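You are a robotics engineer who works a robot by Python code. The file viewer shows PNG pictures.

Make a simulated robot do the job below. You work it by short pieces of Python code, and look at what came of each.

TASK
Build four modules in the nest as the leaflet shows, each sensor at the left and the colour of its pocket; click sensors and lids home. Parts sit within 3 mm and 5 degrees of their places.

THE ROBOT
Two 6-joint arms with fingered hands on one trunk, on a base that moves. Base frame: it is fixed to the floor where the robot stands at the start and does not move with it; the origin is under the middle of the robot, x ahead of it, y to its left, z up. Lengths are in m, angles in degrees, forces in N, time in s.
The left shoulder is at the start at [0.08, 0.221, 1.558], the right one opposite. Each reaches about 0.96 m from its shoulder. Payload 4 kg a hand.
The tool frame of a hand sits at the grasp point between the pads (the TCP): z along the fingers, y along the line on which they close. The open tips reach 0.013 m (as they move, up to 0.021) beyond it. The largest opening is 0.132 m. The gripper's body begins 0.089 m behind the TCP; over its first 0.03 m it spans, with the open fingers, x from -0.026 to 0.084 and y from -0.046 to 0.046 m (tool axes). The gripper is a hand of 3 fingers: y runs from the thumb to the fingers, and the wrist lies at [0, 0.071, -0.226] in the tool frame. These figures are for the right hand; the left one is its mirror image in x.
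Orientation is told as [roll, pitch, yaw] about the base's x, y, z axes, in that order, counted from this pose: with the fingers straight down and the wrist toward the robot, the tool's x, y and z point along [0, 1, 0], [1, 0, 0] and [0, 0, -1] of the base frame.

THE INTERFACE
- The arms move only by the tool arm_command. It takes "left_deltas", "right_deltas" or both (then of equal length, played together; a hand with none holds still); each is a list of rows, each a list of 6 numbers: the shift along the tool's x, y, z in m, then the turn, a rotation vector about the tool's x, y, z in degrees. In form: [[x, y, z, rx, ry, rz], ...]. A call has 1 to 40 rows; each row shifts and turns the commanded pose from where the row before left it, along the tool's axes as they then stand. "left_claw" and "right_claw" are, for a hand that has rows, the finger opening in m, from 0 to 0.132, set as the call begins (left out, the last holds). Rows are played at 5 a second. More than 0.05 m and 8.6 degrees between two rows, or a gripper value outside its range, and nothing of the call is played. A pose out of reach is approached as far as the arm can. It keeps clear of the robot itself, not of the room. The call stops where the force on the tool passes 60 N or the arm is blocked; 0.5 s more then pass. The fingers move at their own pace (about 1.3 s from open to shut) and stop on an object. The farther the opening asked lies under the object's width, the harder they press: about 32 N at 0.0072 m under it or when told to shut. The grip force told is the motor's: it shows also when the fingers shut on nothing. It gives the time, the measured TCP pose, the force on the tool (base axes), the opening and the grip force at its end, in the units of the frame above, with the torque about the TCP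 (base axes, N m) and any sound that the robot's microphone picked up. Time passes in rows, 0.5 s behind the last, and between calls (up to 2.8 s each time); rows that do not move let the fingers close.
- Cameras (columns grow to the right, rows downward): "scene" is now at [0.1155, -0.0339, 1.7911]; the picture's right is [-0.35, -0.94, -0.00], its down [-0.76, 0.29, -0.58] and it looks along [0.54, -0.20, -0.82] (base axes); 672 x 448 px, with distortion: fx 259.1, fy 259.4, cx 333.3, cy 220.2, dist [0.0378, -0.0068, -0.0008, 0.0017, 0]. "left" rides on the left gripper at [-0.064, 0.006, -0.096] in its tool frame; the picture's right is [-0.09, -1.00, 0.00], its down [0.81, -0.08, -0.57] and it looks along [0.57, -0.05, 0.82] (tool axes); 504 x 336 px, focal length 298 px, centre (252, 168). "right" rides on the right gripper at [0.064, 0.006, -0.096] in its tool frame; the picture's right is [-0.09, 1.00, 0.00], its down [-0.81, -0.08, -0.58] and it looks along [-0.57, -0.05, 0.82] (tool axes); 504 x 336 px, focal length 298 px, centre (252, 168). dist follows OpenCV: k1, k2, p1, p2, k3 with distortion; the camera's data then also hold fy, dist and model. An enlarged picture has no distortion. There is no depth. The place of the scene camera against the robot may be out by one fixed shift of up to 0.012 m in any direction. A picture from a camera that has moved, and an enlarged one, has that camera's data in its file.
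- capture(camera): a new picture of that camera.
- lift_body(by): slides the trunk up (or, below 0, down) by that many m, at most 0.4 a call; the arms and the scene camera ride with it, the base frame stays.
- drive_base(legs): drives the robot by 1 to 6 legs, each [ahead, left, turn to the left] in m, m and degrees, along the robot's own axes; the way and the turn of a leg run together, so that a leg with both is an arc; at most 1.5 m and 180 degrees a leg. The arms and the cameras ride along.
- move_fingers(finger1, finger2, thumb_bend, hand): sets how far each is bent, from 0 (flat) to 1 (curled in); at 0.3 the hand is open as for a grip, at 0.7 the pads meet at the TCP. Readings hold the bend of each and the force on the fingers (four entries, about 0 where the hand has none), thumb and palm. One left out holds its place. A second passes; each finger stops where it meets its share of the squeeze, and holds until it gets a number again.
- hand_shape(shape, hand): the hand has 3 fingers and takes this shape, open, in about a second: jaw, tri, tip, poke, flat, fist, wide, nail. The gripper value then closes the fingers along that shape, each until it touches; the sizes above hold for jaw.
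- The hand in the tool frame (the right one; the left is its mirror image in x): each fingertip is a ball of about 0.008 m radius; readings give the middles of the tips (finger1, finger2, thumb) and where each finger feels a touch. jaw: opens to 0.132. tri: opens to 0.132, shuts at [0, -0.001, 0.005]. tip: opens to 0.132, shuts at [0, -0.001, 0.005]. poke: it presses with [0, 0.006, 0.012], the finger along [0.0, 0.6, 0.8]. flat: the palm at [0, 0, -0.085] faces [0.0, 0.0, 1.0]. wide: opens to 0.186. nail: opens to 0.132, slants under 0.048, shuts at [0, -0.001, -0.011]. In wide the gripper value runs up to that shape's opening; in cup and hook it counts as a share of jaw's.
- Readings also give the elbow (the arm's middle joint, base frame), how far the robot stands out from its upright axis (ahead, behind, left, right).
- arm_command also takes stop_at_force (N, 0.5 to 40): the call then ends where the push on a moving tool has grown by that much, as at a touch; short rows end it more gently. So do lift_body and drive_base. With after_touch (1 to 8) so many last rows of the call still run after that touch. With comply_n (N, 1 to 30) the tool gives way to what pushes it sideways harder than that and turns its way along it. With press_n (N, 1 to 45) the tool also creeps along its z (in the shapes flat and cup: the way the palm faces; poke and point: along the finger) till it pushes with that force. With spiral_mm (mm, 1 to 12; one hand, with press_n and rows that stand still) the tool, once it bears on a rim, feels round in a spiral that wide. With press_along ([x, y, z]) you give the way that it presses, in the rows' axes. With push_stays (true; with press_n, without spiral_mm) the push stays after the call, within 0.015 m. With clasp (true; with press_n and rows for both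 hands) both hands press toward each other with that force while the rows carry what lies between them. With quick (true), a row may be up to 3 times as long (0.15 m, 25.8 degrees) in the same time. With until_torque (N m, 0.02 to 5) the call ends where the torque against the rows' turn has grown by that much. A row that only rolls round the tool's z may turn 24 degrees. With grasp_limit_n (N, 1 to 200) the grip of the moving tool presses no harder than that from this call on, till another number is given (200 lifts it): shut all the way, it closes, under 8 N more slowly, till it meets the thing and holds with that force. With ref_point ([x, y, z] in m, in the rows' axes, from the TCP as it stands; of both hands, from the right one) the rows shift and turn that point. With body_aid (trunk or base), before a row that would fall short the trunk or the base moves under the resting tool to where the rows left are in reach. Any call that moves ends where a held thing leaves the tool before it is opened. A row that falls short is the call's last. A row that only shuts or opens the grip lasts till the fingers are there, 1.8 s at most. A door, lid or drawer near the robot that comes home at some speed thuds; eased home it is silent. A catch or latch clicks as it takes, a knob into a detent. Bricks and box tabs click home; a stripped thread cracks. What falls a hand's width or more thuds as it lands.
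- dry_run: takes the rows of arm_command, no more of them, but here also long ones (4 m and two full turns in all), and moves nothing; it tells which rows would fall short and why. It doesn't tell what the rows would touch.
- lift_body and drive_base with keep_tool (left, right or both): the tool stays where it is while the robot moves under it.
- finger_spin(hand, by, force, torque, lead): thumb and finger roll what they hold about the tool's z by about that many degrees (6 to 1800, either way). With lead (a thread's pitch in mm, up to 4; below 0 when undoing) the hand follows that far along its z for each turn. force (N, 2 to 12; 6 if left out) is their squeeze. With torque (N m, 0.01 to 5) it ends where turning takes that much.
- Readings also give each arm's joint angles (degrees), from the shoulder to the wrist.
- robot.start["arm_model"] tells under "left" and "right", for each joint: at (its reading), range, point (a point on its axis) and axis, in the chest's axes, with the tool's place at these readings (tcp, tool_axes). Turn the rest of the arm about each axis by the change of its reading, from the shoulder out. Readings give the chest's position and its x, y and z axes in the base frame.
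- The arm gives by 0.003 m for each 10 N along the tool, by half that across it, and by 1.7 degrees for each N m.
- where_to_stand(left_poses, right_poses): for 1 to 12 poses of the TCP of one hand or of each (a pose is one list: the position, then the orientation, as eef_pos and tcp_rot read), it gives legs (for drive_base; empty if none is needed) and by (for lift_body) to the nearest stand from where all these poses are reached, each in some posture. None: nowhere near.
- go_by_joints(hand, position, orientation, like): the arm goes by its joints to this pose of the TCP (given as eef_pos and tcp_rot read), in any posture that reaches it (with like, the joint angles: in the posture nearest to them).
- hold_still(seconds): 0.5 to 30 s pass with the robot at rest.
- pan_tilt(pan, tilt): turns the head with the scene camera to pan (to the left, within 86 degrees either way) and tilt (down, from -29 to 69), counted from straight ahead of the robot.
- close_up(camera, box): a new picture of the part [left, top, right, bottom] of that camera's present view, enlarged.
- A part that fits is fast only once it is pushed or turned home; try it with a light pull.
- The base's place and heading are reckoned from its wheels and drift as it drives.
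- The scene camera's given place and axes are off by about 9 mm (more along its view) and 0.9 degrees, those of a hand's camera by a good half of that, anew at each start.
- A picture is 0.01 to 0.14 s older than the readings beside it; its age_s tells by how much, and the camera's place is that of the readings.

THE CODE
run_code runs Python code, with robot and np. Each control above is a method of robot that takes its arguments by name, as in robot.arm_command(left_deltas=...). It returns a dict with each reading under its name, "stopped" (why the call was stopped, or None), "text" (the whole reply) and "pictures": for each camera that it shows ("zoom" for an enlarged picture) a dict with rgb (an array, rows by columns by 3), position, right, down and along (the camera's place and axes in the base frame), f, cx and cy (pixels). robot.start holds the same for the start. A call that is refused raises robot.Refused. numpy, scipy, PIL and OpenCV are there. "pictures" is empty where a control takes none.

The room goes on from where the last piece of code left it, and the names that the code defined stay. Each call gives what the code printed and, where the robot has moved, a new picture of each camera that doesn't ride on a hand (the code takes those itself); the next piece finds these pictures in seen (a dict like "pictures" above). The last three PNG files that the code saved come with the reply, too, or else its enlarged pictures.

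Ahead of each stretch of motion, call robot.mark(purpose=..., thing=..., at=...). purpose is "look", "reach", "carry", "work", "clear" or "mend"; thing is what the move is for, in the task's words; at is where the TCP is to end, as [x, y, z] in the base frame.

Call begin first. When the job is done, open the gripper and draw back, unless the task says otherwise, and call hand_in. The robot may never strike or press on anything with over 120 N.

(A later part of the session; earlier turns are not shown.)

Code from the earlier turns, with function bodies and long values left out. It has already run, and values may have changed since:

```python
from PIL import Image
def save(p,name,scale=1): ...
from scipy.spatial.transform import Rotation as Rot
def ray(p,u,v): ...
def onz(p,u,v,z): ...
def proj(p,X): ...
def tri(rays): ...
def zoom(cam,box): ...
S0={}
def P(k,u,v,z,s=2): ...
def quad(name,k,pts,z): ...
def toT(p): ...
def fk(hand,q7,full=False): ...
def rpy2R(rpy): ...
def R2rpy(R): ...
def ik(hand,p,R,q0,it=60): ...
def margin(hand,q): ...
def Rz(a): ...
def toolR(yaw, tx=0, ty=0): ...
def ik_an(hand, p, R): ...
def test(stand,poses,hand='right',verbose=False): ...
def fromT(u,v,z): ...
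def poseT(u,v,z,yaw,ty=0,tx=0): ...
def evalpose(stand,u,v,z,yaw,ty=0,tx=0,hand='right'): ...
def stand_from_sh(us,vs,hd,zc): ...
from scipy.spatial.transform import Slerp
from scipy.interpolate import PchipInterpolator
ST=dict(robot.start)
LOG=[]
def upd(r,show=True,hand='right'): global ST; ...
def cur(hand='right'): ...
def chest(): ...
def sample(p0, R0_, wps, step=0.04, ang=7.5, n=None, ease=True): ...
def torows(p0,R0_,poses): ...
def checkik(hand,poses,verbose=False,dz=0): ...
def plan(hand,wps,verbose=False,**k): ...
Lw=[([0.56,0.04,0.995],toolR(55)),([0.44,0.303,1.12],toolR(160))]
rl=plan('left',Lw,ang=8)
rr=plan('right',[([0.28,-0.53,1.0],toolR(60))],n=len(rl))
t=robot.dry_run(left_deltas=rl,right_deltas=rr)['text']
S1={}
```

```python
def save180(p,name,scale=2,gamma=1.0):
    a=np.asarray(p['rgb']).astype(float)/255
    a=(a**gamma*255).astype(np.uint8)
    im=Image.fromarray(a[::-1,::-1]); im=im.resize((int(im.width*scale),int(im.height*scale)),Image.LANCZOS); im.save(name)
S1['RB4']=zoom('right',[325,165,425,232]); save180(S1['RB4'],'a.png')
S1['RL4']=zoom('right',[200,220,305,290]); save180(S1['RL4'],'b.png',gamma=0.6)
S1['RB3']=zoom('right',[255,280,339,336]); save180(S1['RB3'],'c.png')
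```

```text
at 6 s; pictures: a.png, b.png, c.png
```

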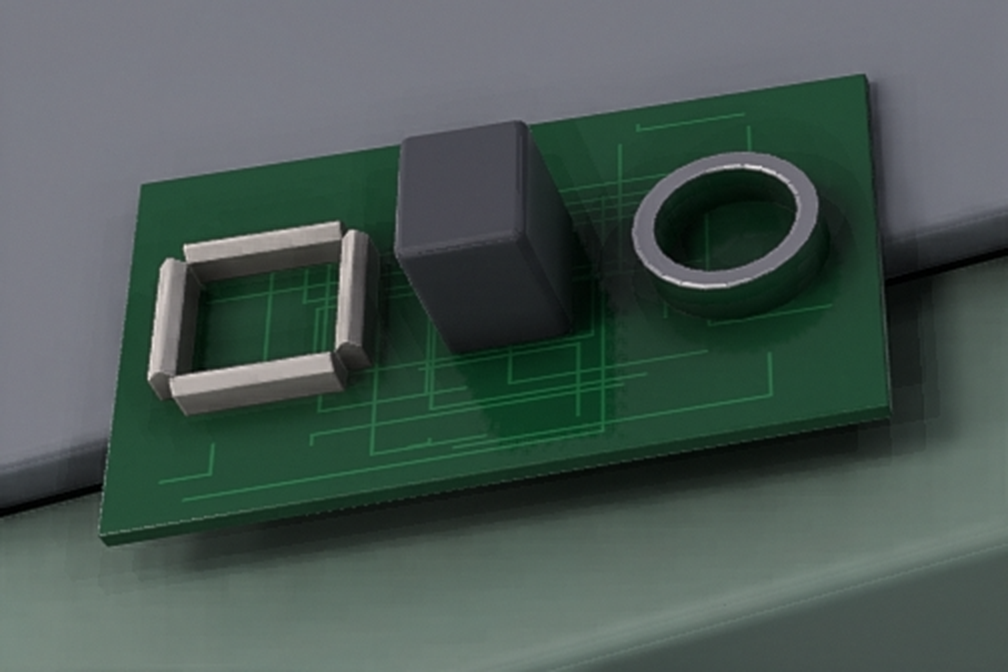

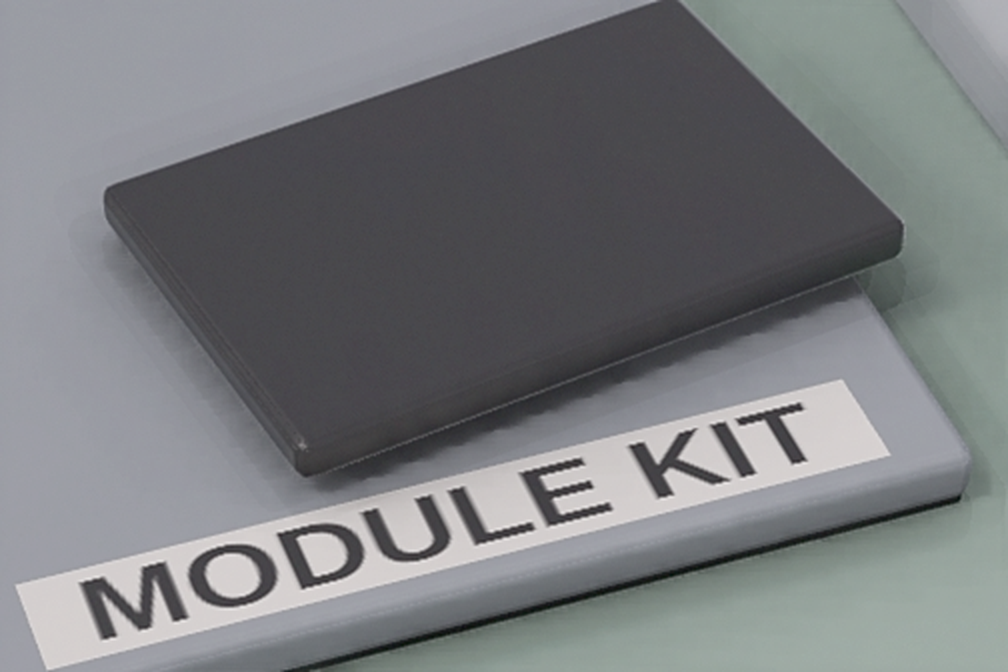

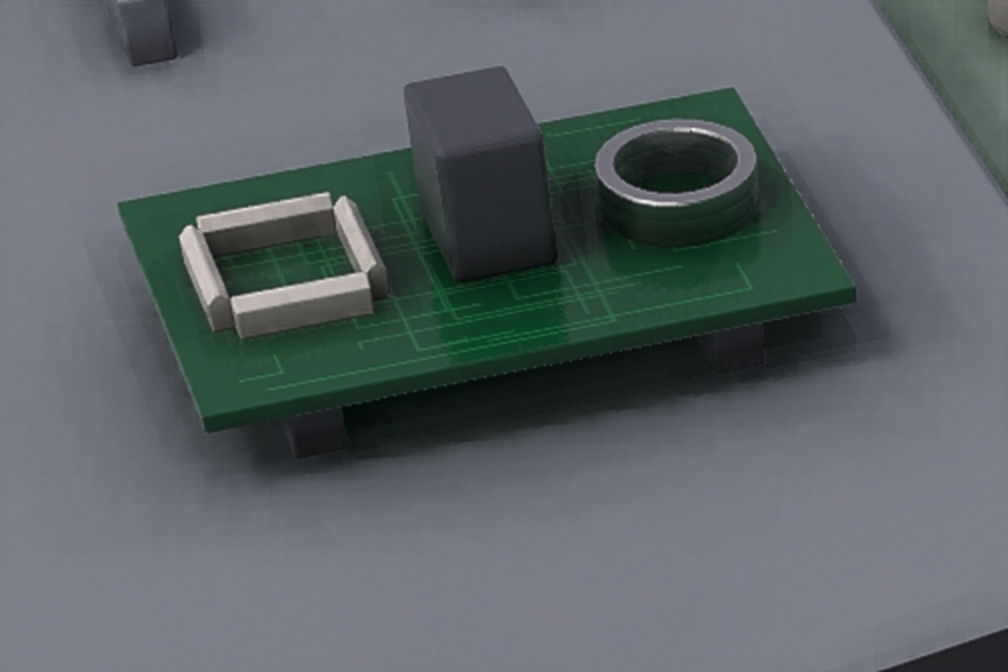

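```python
robot.mark(purpose='reach',thing='stand at the table for the housings',at=[0.66,-0.57,1.0])
r=upd(robot.drive_base(legs=[[0.34,-0.07,4.0]])); print(r['robot x, y, heading'],r['chest position'],r['stands out'])
r=upd(robot.pan_tilt(pan=-35,tilt=69),False); print(r['head pan, tilt'])
```

```text
t 9.0 stopped None | pos [0.6652, -0.5669, 1.0014] rot [0.2, 0.0, 64.3] F [-0.9, 0.1, 0.6] open 0.1319 grip 0.1 q [46.6, -6.0, 0.0, 110.0, -38.1, -90.5, -111.7]
[0.3495, -0.0581, 4.7] [0.3495, -0.0597, 1.5582] [0.521, 0.29, 0.394, 0.608]
[-35.1, 68.7]
at 10 s; pictures: scene
```

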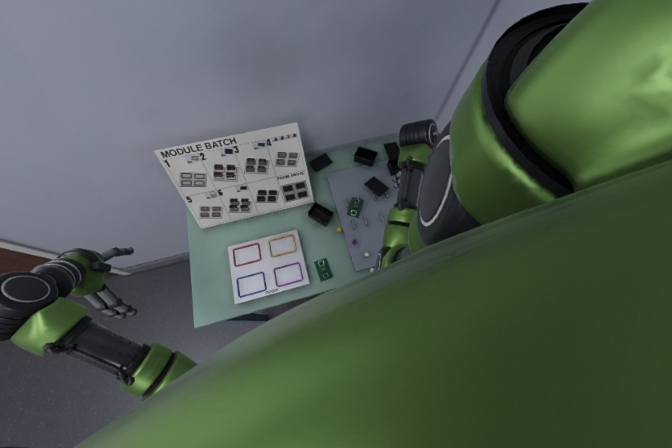

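```python
S2={}
S2['N']=zoom('scene',[215,225,335,305]); save(S2['N'],'a.png',2)
S2['H']=zoom('scene',[295,180,395,247])
S2['H2']=zoom('scene',[300,135,400,202])
S2['C']=zoom('scene',[300,220,400,287])
S2['L']=robot.capture(camera='left')['pictures']['left']; save(S2['L'],'b.png',2)
S2['R']=robot.capture(camera='right')['pictures']['right']; save(S2['R'],'c.png',2)
print({k:v for k,v in S2['N'].items() if k!='rgb'})
```

```text
{'position': array([ 0.4365, -0.0905,  1.7724]), 'right': array([-0.5116, -0.8592,  0.0006]), 'down': array([-0.8012,  0.4769, -0.3614]), 'along': array([ 0.3103, -0.1854, -0.9324]), 'f': 1457.4, 'cx': 662.2, 'cy': -27.1, 'age_s': 0.034}
at 10 s; pictures: a.png, b.png, c.png
```

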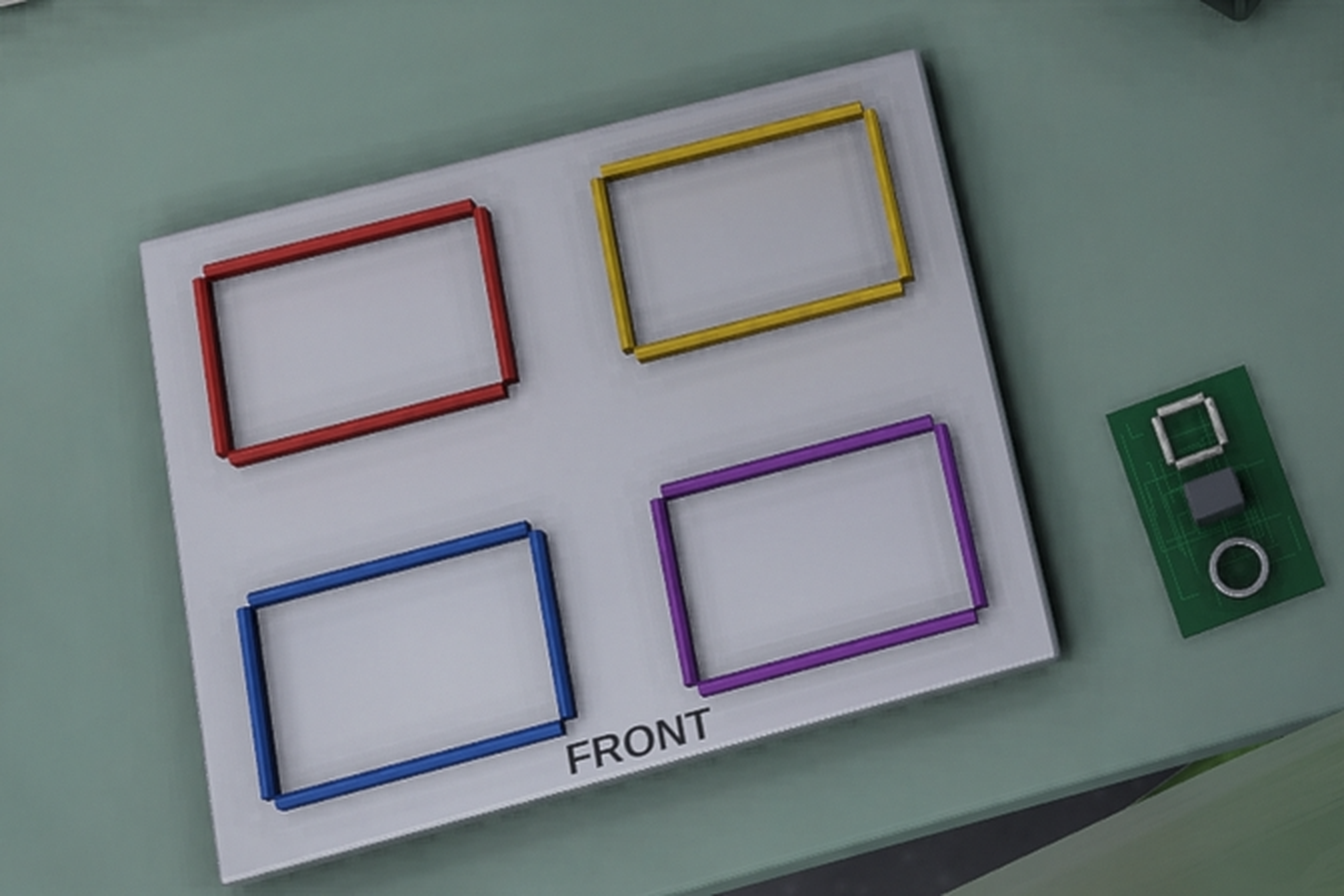

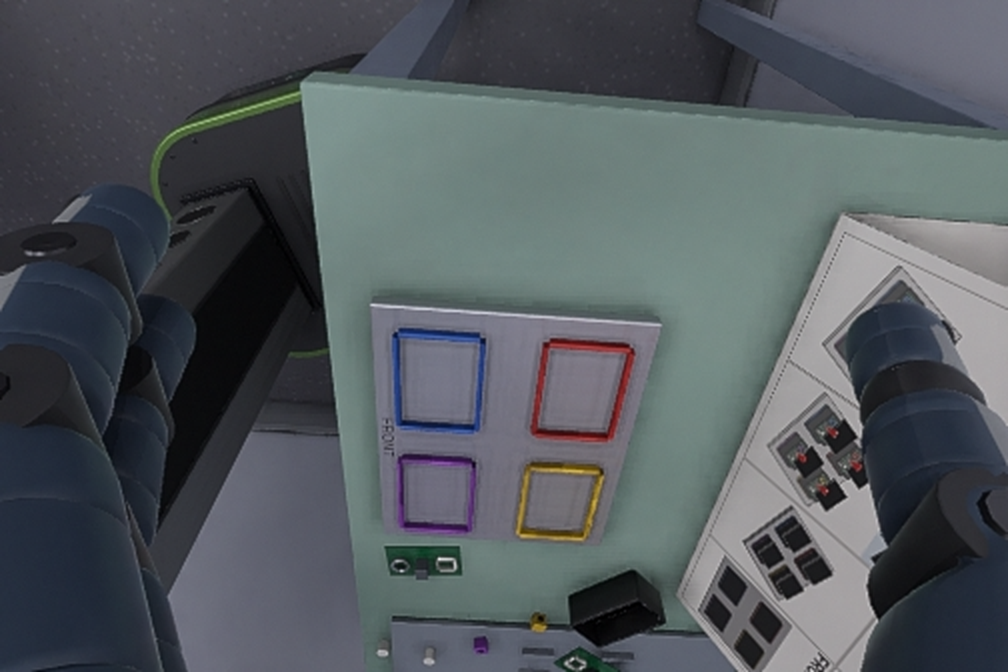

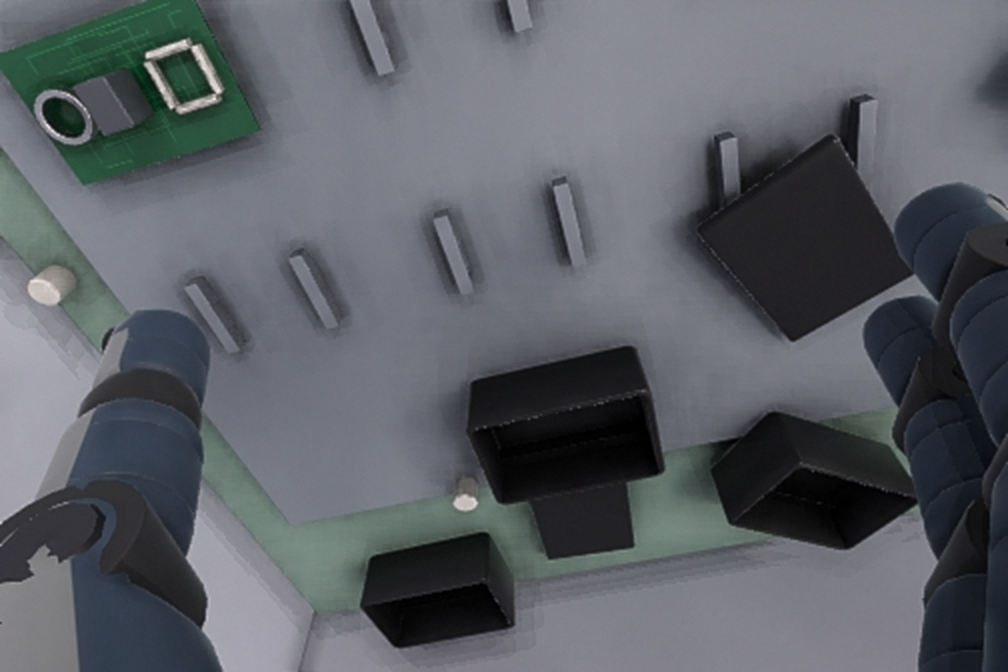

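```python
import time, pickle
def hires(cam,n=3,box=(0,0,504,336)):
    x0,y0,x1,y1=box; w=(x1-x0)/n; h=(y1-y0)/n
    big=np.zeros((336*n,504*n,3),np.uint8); first=None
    for j in range(n):
        for i in range(n):
            z=zoom(cam,[x0+i*w,y0+j*h,x0+(i+1)*w,y0+(j+1)*h])
            if first is None: first=z
            else:
                if abs(z['cx']+504*i-first['cx'])>0.3 or abs(z['cy']+336*j-first['cy'])>0.3: print('tile mismatch',i,j,z['cx'],z['cy'],z['f'])
            big[336*j:336*(j+1),504*i:504*(i+1)]=z['rgb']
    p=dict(first); p['rgb']=big; p['cam']=cam; p['tcp']=cur(cam); p['stand']=STAND
    return p
STAND=1
t=time.time()
V={}
V['r0']=hires('right',3); print(time.time()-t,{k:v for k,v in V['r0'].items() if k!='rgb'})
V['l0']=hires('left',2,(150,136,450,336))
save(V['r0'],'a.png'); save(V['l0'],'b.png',1.5)
```

```text
2.184849262237549 {'position': array([ 0.6125, -0.532 ,  1.0984]), 'right': array([ 0.5162,  0.8565, -0.0033]), 'down': array([ 0.7039, -0.422 ,  0.5714]), 'along': array([ 0.488 , -0.2973, -0.8206]), 'f': 894.5, 'cx': 756.0, 'cy': 504.0, 'age_s': 0.043, 'cam': 'right', 'tcp': (array([ 0.6661, -0.5662,  1.0016]), array([[-0.9011,  0.4337, -0.0047],
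       [ 0.4337,  0.9011,  0.0023],
       [ 0.0052, -0.    , -1.    ]])), 'stand': 1}
at 10 s; pictures: a.png, b.png
```

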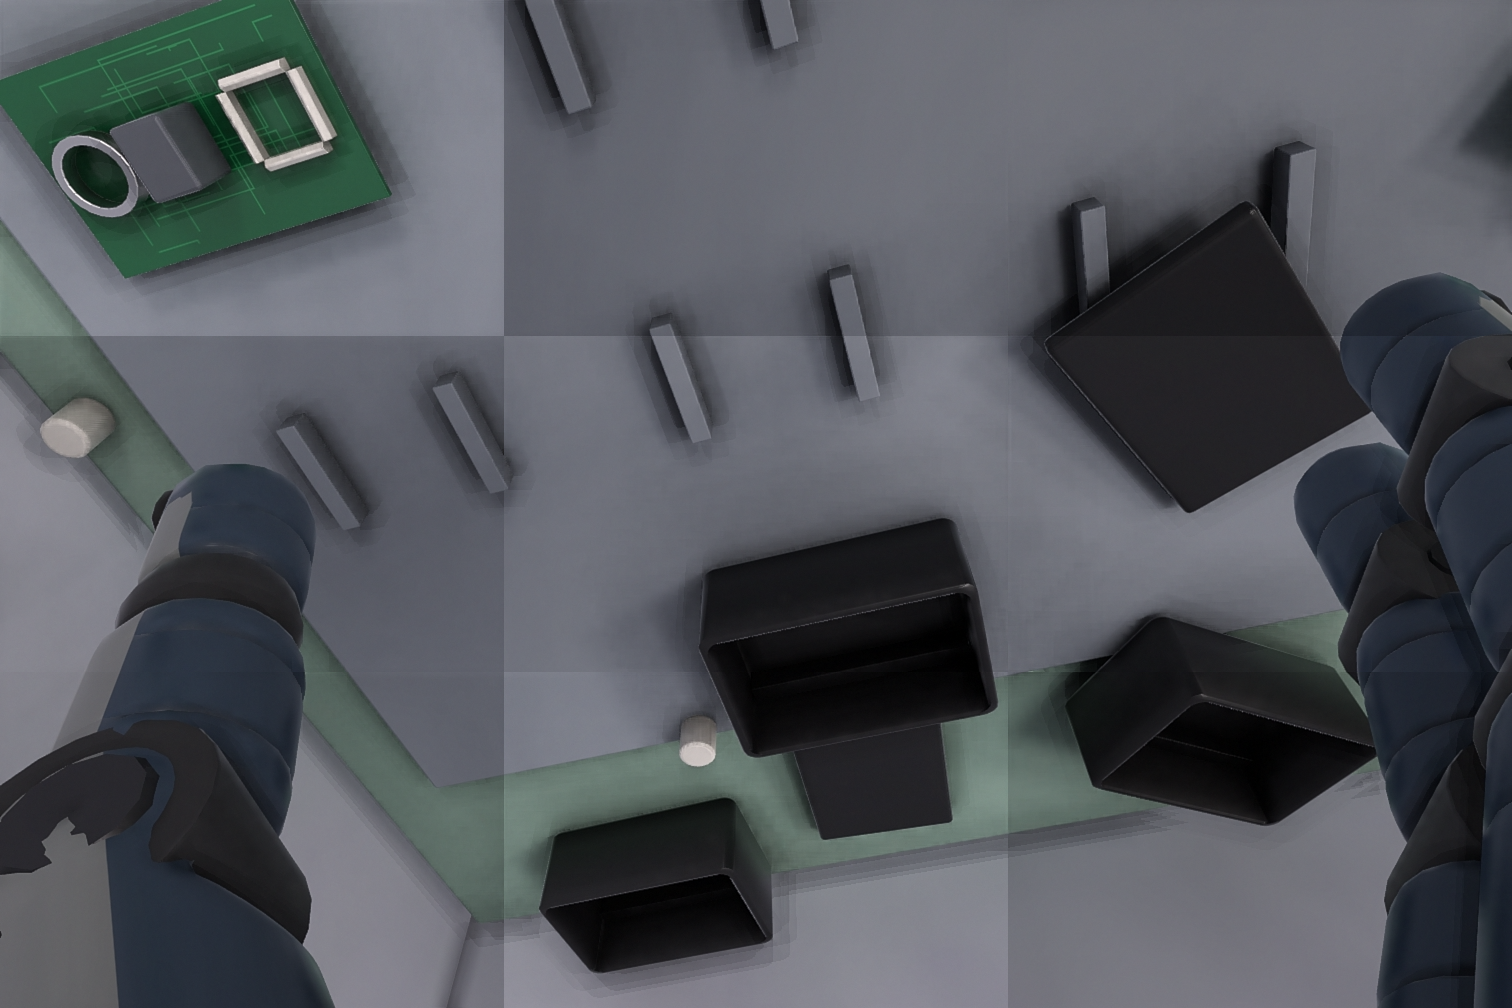

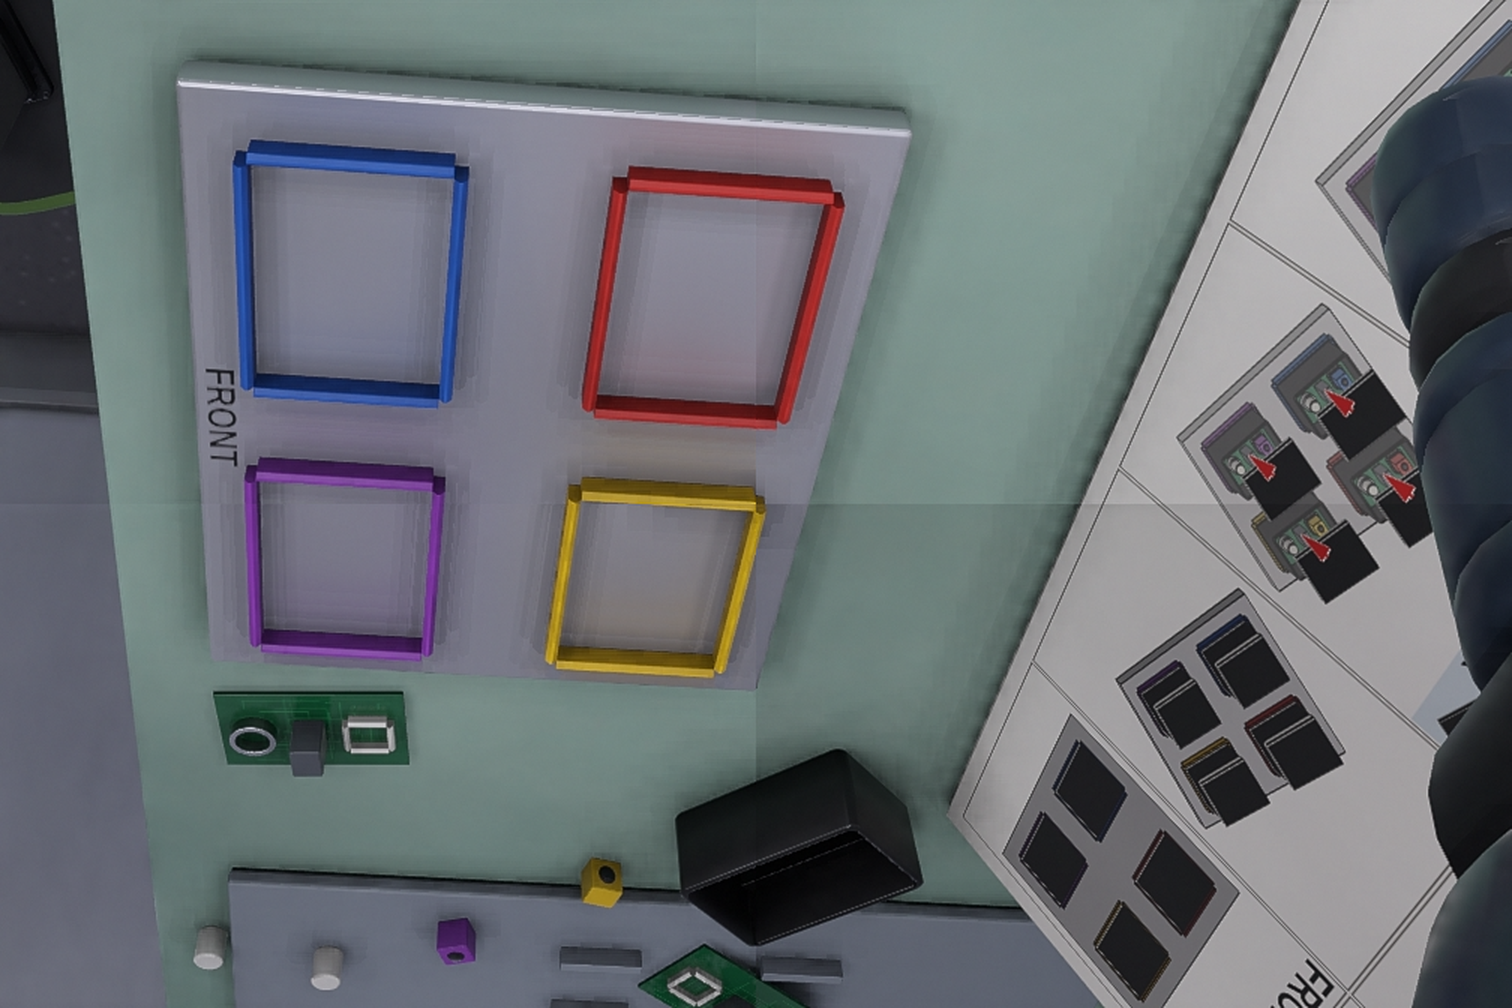

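```python
def go(wps,hand='right',claw=None,dry=True,verbose=False,step=0.04,ang=7.5,n=None,ease=True,tail=0,force=False,**kw):
    p0,R_=cur(hand); poses=sample(p0,R_,wps,step=step,ang=ang,n=n,ease=ease); rows=torows(p0,R_,poses)+[[0.]*6]*tail
    w,q=checkik(hand,poses,verbose)
    print(hand,'rows',len(rows),'ik',w,q)
    if dry:
        t=robot.dry_run(**{hand+'_deltas':rows})['text']
        if 'fall short' in t:
            print(t)
            if not force: print('NOT MOVED'); return None
    a={hand+'_deltas':rows}
    if claw is not None: a[hand+'_claw']=float(claw)
    r=upd(robot.arm_command(**a,**kw),hand=hand)
    p,R=cur(hand); print('  err mm',np.round((p-wps[-1][0])*1000,1),'deg',np.round(np.degrees(Rot.from_matrix(R@wps[-1][1].T).as_rotvec()),2))
    return r
l0=V['l0']
for a,b in [((1105,415),(402,693)),((1244,365),(409,765)),((1325,585),(226,764)),((1184,637),(213,693))]:
    print(tri([ray(S2['N'],a[0]/2,a[1]/2),ray(l0,b[0]/1.5,b[1]/1.5)]))
Q=np.array([onz(l0,u/1.5,v/1.5,0.897) for u,v in [(680,893),(852,826),(922,884),(755,945)]]); print(Q,Q.mean(0))
r0=V['r0']
Q=np.array([onz(r0,u,v,0.900) for u,v in [(700,650),(973,585),(997,708),(748,757)]]); print(Q,Q.mean(0))
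save(S2['H'],'a.png',2)
```

```text
(array([ 0.6393, -0.1315,  0.8671]), [np.float64(0.001976154120207924), np.float64(0.001976154120208028)])
(array([ 0.6311, -0.1771,  0.8669]), [np.float64(0.0022940518791257727), np.float64(0.002294051879125798)])
(array([ 0.5594, -0.1644,  0.866 ]), [np.float64(0.0026802264490187145), np.float64(0.0026802264490187306)])
(array([ 0.568 , -0.1194,  0.8659]), [np.float64(0.002767718996969103), np.float64(0.002767718996968946)])
[[ 0.7305 -0.2374  0.897 ]
 [ 0.7997 -0.2026  0.897 ]
 [ 0.8242 -0.2483  0.897 ]
 [ 0.7557 -0.2825  0.897 ]] [ 0.7775 -0.2427  0.897 ]
[[ 0.7682 -0.6465  0.9   ]
 [ 0.787  -0.5649  0.9   ]
 [ 0.8386 -0.5787  0.9   ]
 [ 0.818  -0.6598  0.9   ]] [ 0.8029 -0.6125  0.9   ]
at 10 s; pictures: a.png
```

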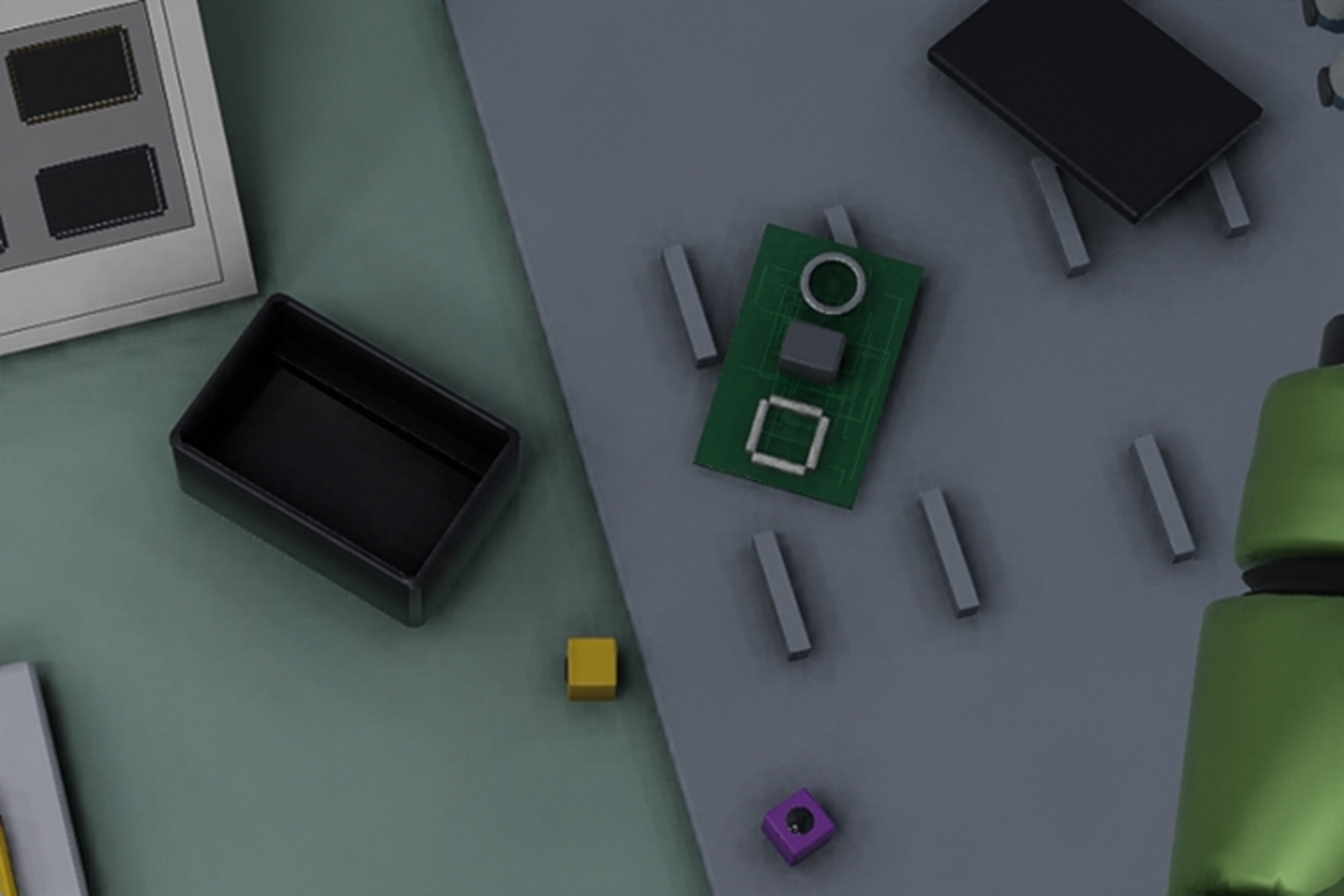

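```python
robot.mark(purpose='reach',thing='housing 1',at=[0.777,-0.243,0.885])
go([([0.745,-0.265,0.985],toolR(116.7))],claw=0.10)
V['r1']=hires('right',3); save(V['r1'],'a.png')
```

```text
right rows 10 ik (np.float64(24.7), 5, 0) [ -10.  -16.    0.  116.  -39.  -90. -106.]
t 12.6 stopped None | pos [0.745, -0.2644, 0.9844] rot [0.1, 0.1, 116.9] F [-0.6, 0.6, 0.2] open 0.101 grip 0.0 q [-10.9, -16.0, 0.0, 116.1, -39.2, -90.4, -105.4]
  extra {"right joints allow a turn about the tool's z of": [30.0, -60.0]}
  err mm [ 0.   0.6 -0.6] deg [-0.13  0.04  0.2 ]
at 13 s; pictures: scene, a.png
```

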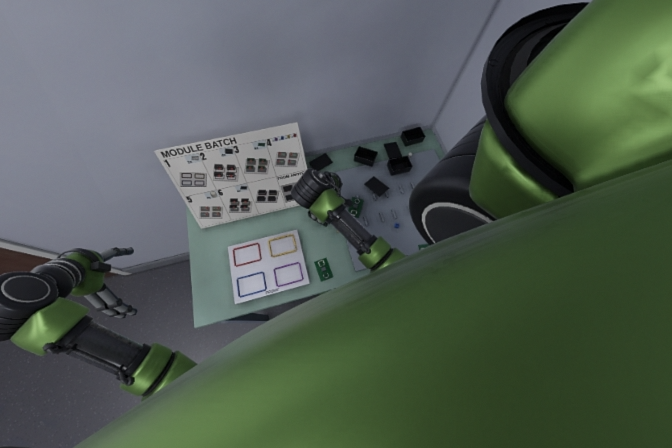

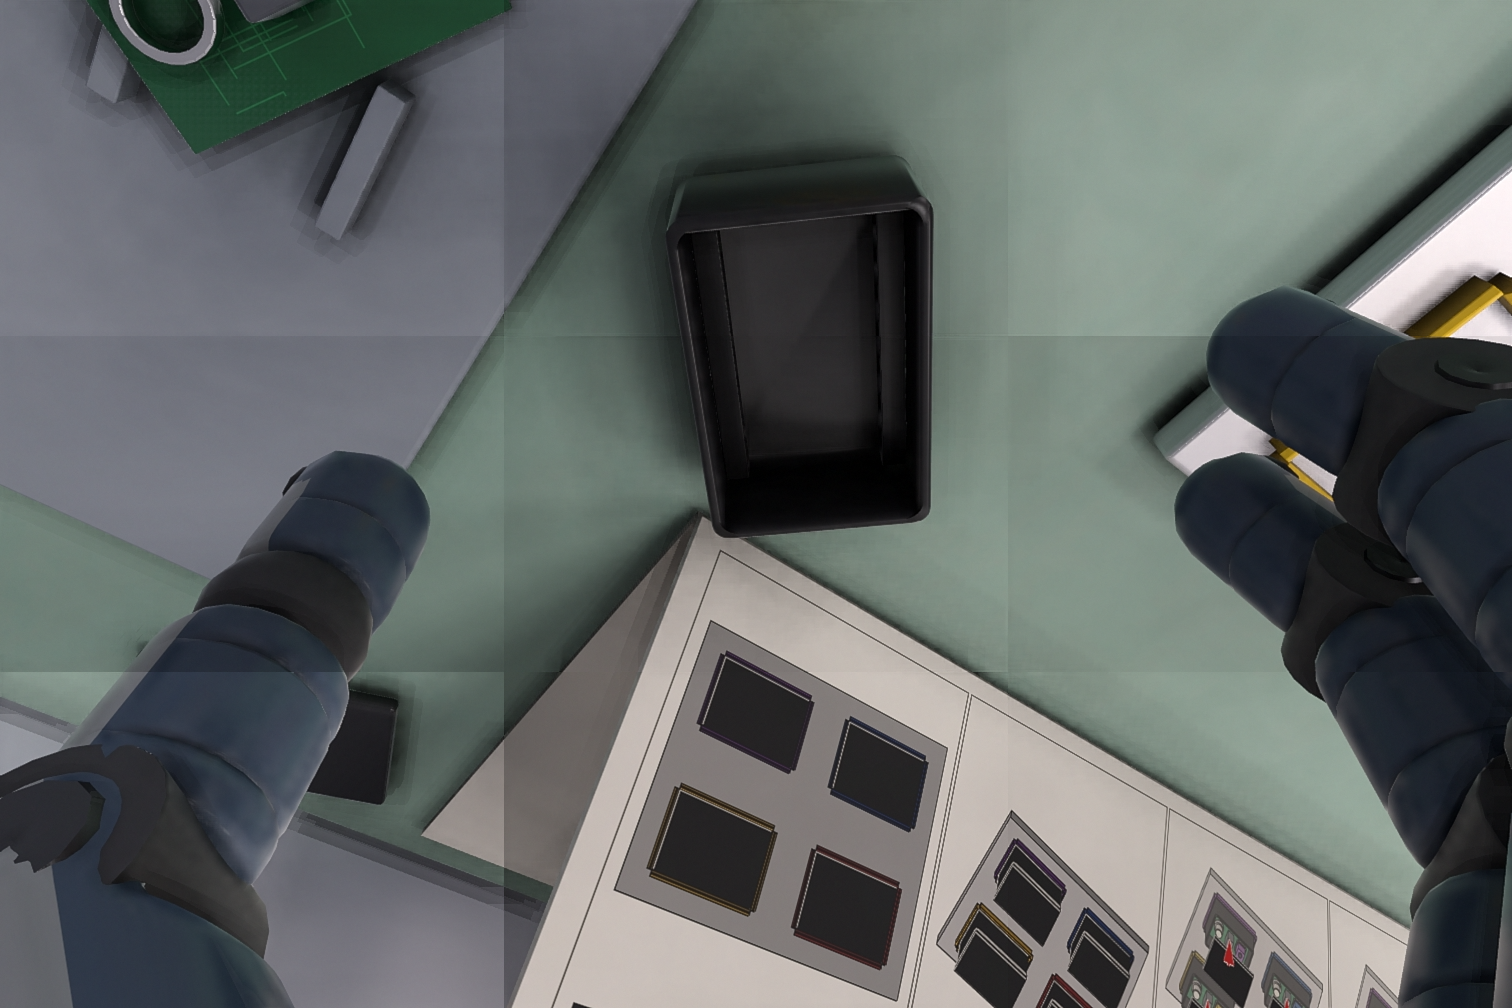

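```python
S3={}
S3['B']=zoom('scene',[345,120,450,190]); save(S3['B'],'a.png',2)
S3['M']=zoom('scene',[345,170,435,230]); save(S3['M'],'b.png',2)
V['l1']=hires('left',2,(200,200,404,336)); save(V['l1'],'c.png',1)
```

```text
at 13 s; pictures: a.png, b.png, c.png
```

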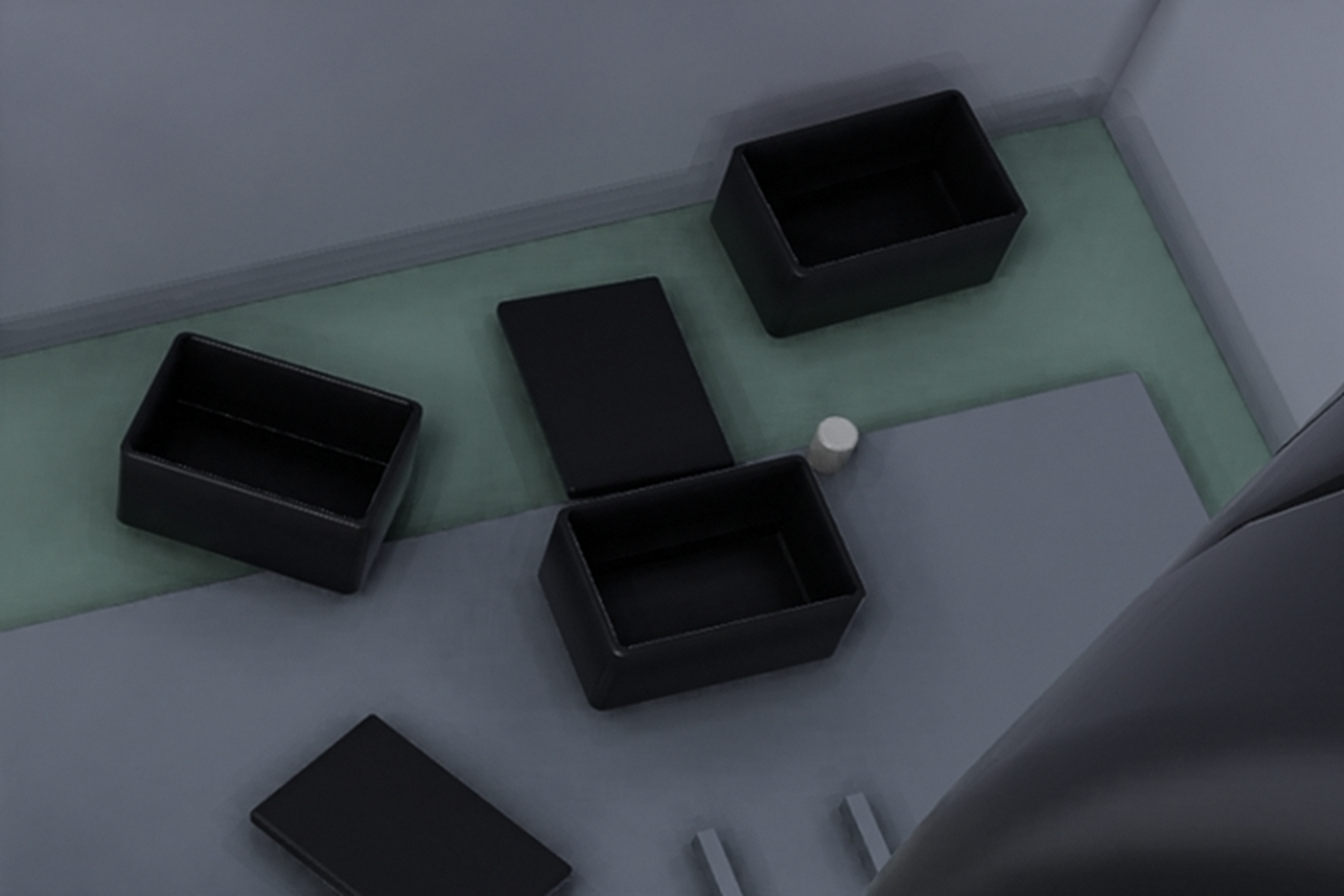

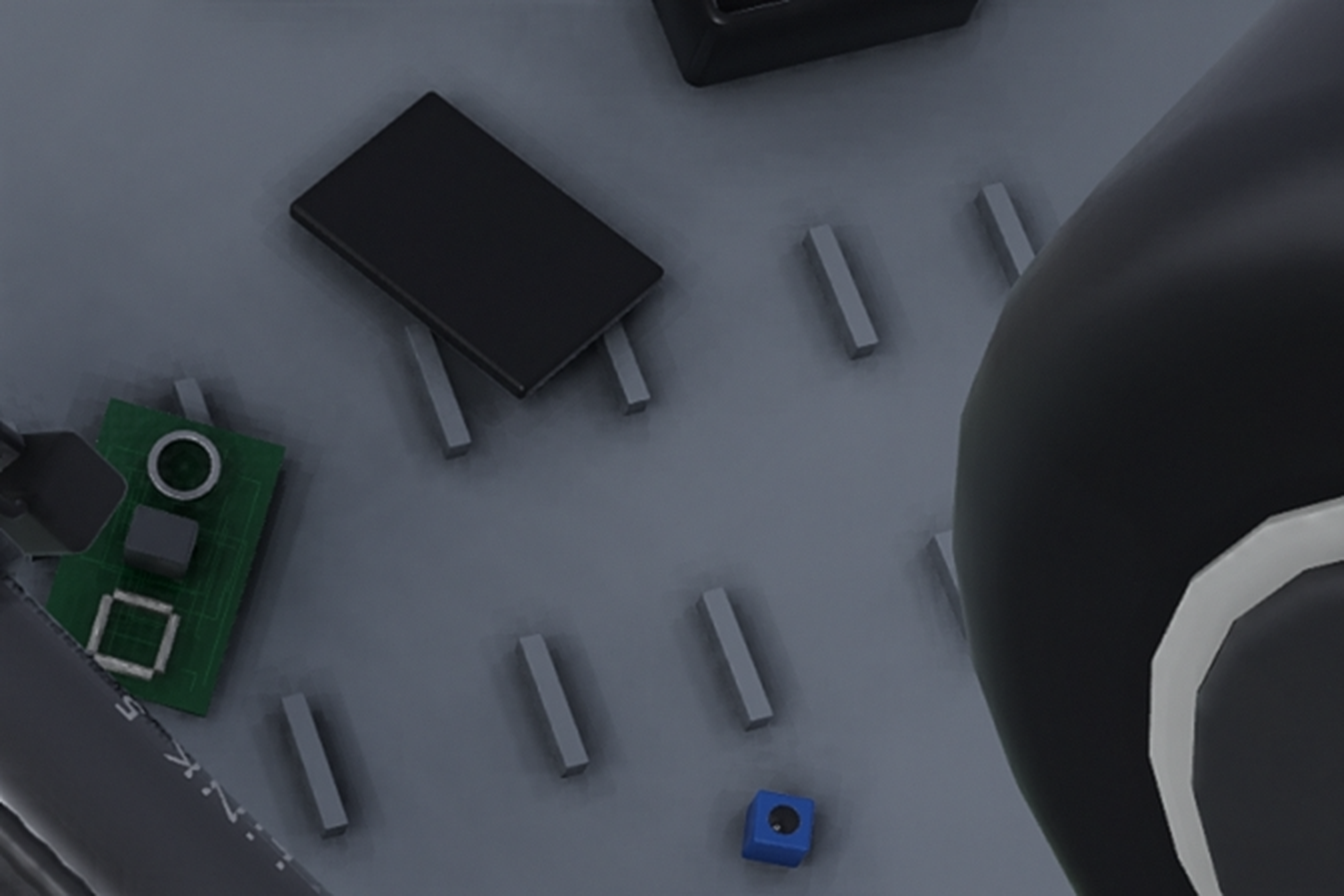

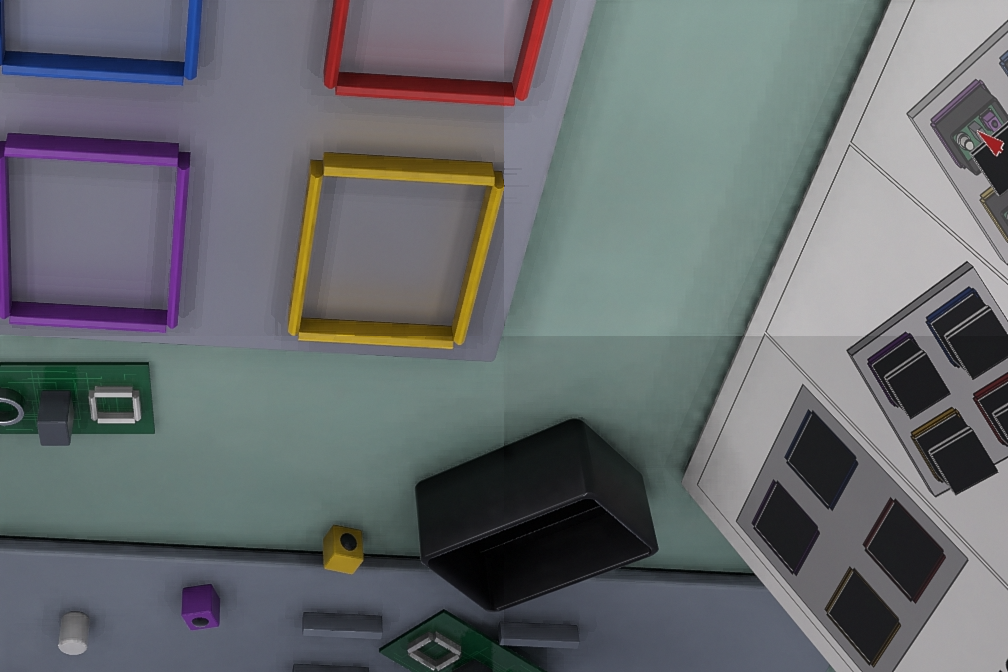

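```python
from scipy.optimize import least_squares
from PIL import ImageDraw
OBS=[] # (pic, group, name, u, v, sigma px)
def add(pic,grp,scale,sig,**pts):
    for n,(u,v) in pts.items(): OBS.append((pic,grp,n,u/scale,v/scale,sig/scale))
add(S0['A'],'s0',2,1.5,R1f=(629,658),R1n=(643,753),R2f=(788,649),R3n=(1011,729),R4n=(1169,719),B2a=(722,648),B2b=(862,705),B2d=(615,843),matBL=(457,378))
add(S0['B'],'s0',2,1.5,R3n=(47,803),R4n=(208,792),R5f=(387,686),R5n=(412,778),R6f=(541,676),R6n=(571,768),R7f=(742,664),R7n=(773,755),R8f=(897,654),R8n=(930,745),matBR=(893,368),tabBR=(897,162),c3=(575,369),c4=(1147,771))
add(S0['C'],'s0',2,1.5,F1f=(667,156),F1n=(683,259),F2f=(834,144),F2n=(852,247),F3f=(1047,130),F3n=(1070,232),F4f=(1211,119),F4n=(1236,220),B2d=(616,96),B2c=(758,152),B1FL=(87,566),B1FR=(255,540),B1NR=(297,780),B1NL=(123,806),c1=(777,565),c2=(815,759),pur=(651,393),blue=(1239,294))
add(S0['D'],'s0',2,1.5,F5f=(235,179),F6f=(399,168),B3FL=(563,139),B3FR=(807,123))
add(V['r0'],'right',1,1.5,R8n=(289,424),R8f=(352,528),R7n=(443,381),R7f=(497,491),R6n=(662,324),R6f=(702,440),R5n=(841,277),R5f=(870,398),R4n=(1094,209),R3n=(1302,151),F6f=(582,110),F5f=(787,45),B3FL=(391,194),B3FR=(127,277),c3=(697,751),c4=(66,437),matBR=(440,788),tabBR=(472,915))
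add(V['r1'],'right',1,1.5,R1n=(396,97),R1f=(328,234),R2f=(102,96),B2a=(195,152),lc=(701,516),lf=(720,551),gBR=(711,621),gBL=(947,747),gTR=(615,889),j1=(970,694),j2=(1168,808))
add(S2['H'],'s1',2,1.5,R1f=(672,246),R1n=(707,358),R2f=(834,207),R3n=(1078,264),R4n=(1238,226),F1f=(763,533),F1n=(799,651),F2f=(931,490),F2n=(968,607),F3f=(1143,437),F3n=(1184,552),B2a=(768,224),B2b=(925,268),B2c=(853,508),B2d=(695,462),lc=(257,293),lf=(221,280),gBR=(192,226),pur=(799,820))
add(S3['M'],'s1',2,1.5,R2f=(184,379),R3n=(459,446),R4n=(638,401),R5f=(819,226),R5n=(867,345),R6f=(991,185),F2f=(293,695),F2n=(336,826),F3f=(531,636),F3n=(577,764),F4f=(713,590),F4n=(762,719),B2a=(110,398),B2b=(287,448),B2c=(205,715),blue=(783,819))
add(S3['B'],'s1',2,1.5,matBR=(1137,373),tabBR=(1100,117),c3=(838,433),R5f=(705,830),R6f=(854,795))
add(S2['N'],'s1',2,1.5,B1FL=(1105,415),B1FR=(1244,365),B1NR=(1325,585),B1NL=(1184,637),nBL=(140,244),nBR=(917,50),nFR=(1058,656),nFL=(222,882))
add(V['l0'],'left',1.5,1.5,B1FL=(402,693),B1FR=(409,765),B1NR=(226,764),B1NL=(213,693),lc=(948,817),lf=(963,821),gBR=(1003,853),gBL=(1071,714),j1=(1033,662),j2=(1121,470),B2d=(704,945),B2c=(639,984),c1=(327,979),c2=(208,958),pur=(456,956))
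add(V['l0'],'left',1.5,4,nBL=(910,135),nBR=(756,689),nFR=(212,659),nFL=(179,84))
add(S1['leaf'],'s0',2,2.5,lc=(1282,660),lf=(1247,637),gBR=(1226,565),gBL=(886,587),gTR=(1210,302),j1=(873,660),j2=(494,684))
def camRt(p): return np.array([p['right'],p['down'],p['along']],float).T,np.asarray(p['position'],float)
def corrected(p,c):
    R,t=camRt(p); U,_,Vt=np.linalg.svd(R); R=U@Vt
    R2=R@Rot.from_rotvec(np.radians(c[3:6])).as_matrix(); q=dict(p)
    q['position']=t+R@(np.asarray(c[:3])/1000); q['right'],q['down'],q['along']=R2[:,0],R2[:,1],R2[:,2]; return q
def run_ba(OBS,extra=None,verbose=True):
    names=sorted({o[2] for o in OBS}); names=[n for n in names if sum(o[2]==n for o in OBS)>=2]
    obs=[o for o in OBS if o[2] in names]; grps=sorted({o[1] for o in obs})
    pics={id(o[0]):o[0] for o in obs}; rp=sorted({id(o[0]) for o in obs if o[1]=='right'})
    X0=[]
    for n in names:
        rs=[ray(o[0],o[3],o[4]) for o in obs if o[2]==n]; X,_=tri(rs)
        if not(0.8<X[2]<1.1): X=rs[0][0]+rs[0][1]*(0.87-rs[0][0][2])/rs[0][1][2]
        X0.append(X)
    ng=len(grps); nr=len(rp)
    sig={'s0':[15,15,15,1,1,1],'s1':[9,9,9,.7,.7,.7],'left':[3.5,3.5,3.5,.35,.35,.35],'right':[3.5,3.5,3.5,.35,.35,.35]}
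    byp={k:[o for o in obs if id(o[0])==k] for k in pics}
    def unpack(x): return {g:x[6*i:6*i+6] for i,g in enumerate(grps)},{k:x[6*ng+6*i:6*ng+6*i+6] for i,k in enumerate(rp)},x[6*ng+6*nr:].reshape(-1,3)/1000
    def res(x):
        C,E,X=unpack(x); r=[]
        for k,oo in byp.items():
            q=corrected(pics[k],C[oo[0][1]]+(E[k] if k in E else 0))
            uv=proj(q,X[[names.index(o[2]) for o in oo]])
            r.append(((uv-np.array([[o[3],o[4]] for o in oo]))/np.array([[o[5]] for o in oo])).ravel())
        for g in grps: r.append(C[g]/np.array(sig.get(g,sig['s1'])))
        for k in rp: r.append(E[k]/np.array([.5,.5,.5,.08,.08,.08]))
        if extra: r.append(extra(C,dict(zip(names,X))))
        return np.concatenate(r)
    s=least_squares(res,np.r_[np.zeros(6*ng+6*nr),np.ravel(X0)*1000],loss='soft_l1',f_scale=2)
    C,E,X=unpack(s.x); cov=np.linalg.pinv(s.jac.T@s.jac); sd=np.sqrt(np.diag(cov))
    if verbose:
        for i,g in enumerate(grps): print(g,np.round(C[g],2),'sd',np.round(sd[6*i:6*i+6],2))
        for k in rp: print('  view',np.round(E[k],2))
        r=res(s.x); i=0; print('rms',np.sqrt(np.mean(r[:2*len(obs)]**2)))
        for k,oo in byp.items():
            for o in oo:
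                if np.hypot(*r[i:i+2])>2.5: print('  out',o[1],o[2],np.round(r[i:i+2],1))
                i+=2
    return C,dict(zip(names,X))
def flat(C,X):
    zs=np.array([X[n][2] for n in X if n[0] in 'RF' and n[-1] in 'nf']); z2=np.array([X[n][2] for n in X if n.startswith('B1')])
    return np.r_[(zs-zs.mean())/0.0003,(z2-z2.mean())/0.0002]
CAL,XP=run_ba(OBS,flat)
for n in XP: print(n,np.round(XP[n],4),end='; ')
```

```text
left [-2.16  0.36 -1.83 -0.1  -0.23 -0.09] sd [2.69 2.97 2.94 0.21 0.22 0.22]
right [-5.22  0.84  0.98  0.08  0.4   0.41] sd [1.67 1.96 2.54 0.19 0.22 0.19]
s0 [-1.04 -0.94  5.81  0.24  0.21 -0.53] sd [3.75 4.13 3.91 0.2  0.2  0.17]
s1 [-3.04  3.76  6.54  0.29  0.52 -0.36] sd [4.15 4.64 3.53 0.27 0.23 0.2 ]
  view [-0.06  0.11 -0.04 -0.02 -0.    0.01]
  view [-0.03 -0.09  0.06  0.02  0.02  0.01]
rms 0.46906741821051445
  out right matBR [-3. -1.]
B1FL [ 0.6355 -0.1372  0.8661]; B1FR [ 0.6274 -0.1826  0.8662]; B1NL [ 0.5642 -0.1246  0.8661]; B1NR [ 0.5557 -0.1695  0.8661]; B2a [ 0.7751 -0.3818  0.8863]; B2b [ 0.7415 -0.4129  0.8851]; B2c [ 0.6944 -0.3598  0.873 ]; B2d [ 0.7278 -0.3289  0.8733]; B3FL [ 0.6185 -0.6408  0.8824]; B3FR [ 0.5994 -0.712   0.8813]; F1f [ 0.6985 -0.3325  0.8798]; F1n [ 0.6643 -0.3228  0.8798]; F2f [ 0.6858 -0.3793  0.8798]; F2n [ 0.6516 -0.3694  0.8798]; F3f [ 0.6692 -0.439   0.8798]; F3n [ 0.6351 -0.4295  0.8798]; F4f [ 0.6564 -0.4856  0.8798]; F4n [ 0.6219 -0.4758  0.8798]; F5f [ 0.64   -0.5451  0.8798]; F6f [ 0.6273 -0.5917  0.8798]; R1f [ 0.7857 -0.3565  0.8798]; R1n [ 0.751  -0.3466  0.8798]; R2f [ 0.7728 -0.403   0.8798]; R3n [ 0.7219 -0.453   0.8797]; R4n [ 0.7093 -0.4994  0.8798]; R5f [ 0.727  -0.5693  0.8799]; R5n [ 0.6926 -0.5596  0.8798]; R6f [ 0.7141 -0.6156  0.8798]; R6n [ 0.6796 -0.6056  0.8798]; R7f [ 0.6975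 -0.676   0.8798]; R7n [ 0.6627 -0.6653  0.8799]; R8f [ 0.6849 -0.7224  0.8798]; R8n [ 0.6502 -0.7114  0.8798]; blue [ 0.5968 -0.4628  0.8846]; c1 [ 0.5624 -0.3073  0.8841]; c2 [ 0.51   -0.296   0.8761]; c3 [ 0.8201 -0.687   0.8845]; c4 [ 0.6205 -0.769   0.8781]; gBL [ 0.8764 -0.1528  0.8946]; gBR [ 0.8528 -0.24    0.8942]; gTR [ 0.887  -0.2501  0.9581]; j1 [ 0.8679 -0.1451  0.8772]; j2 [ 0.8944 -0.0481  0.8779]; lc [ 0.836  -0.2499  0.8709]; lf [ 0.8411 -0.2419  0.8779]; matBR [ 0.7956 -0.7941  0.872 ]; nBL [0.8328 0.0968 0.8791]; nBR [ 0.7678 -0.1423  0.8774]; nFL [0.6429 0.1491 0.8791]; nFR [ 0.5767 -0.0894  0.8775]; pur [ 0.623  -0.2959  0.8853]; tabBR [ 0.8912 -0.8631  0.8559];
at 13 s; pictures: none, as the robot has not moved
```

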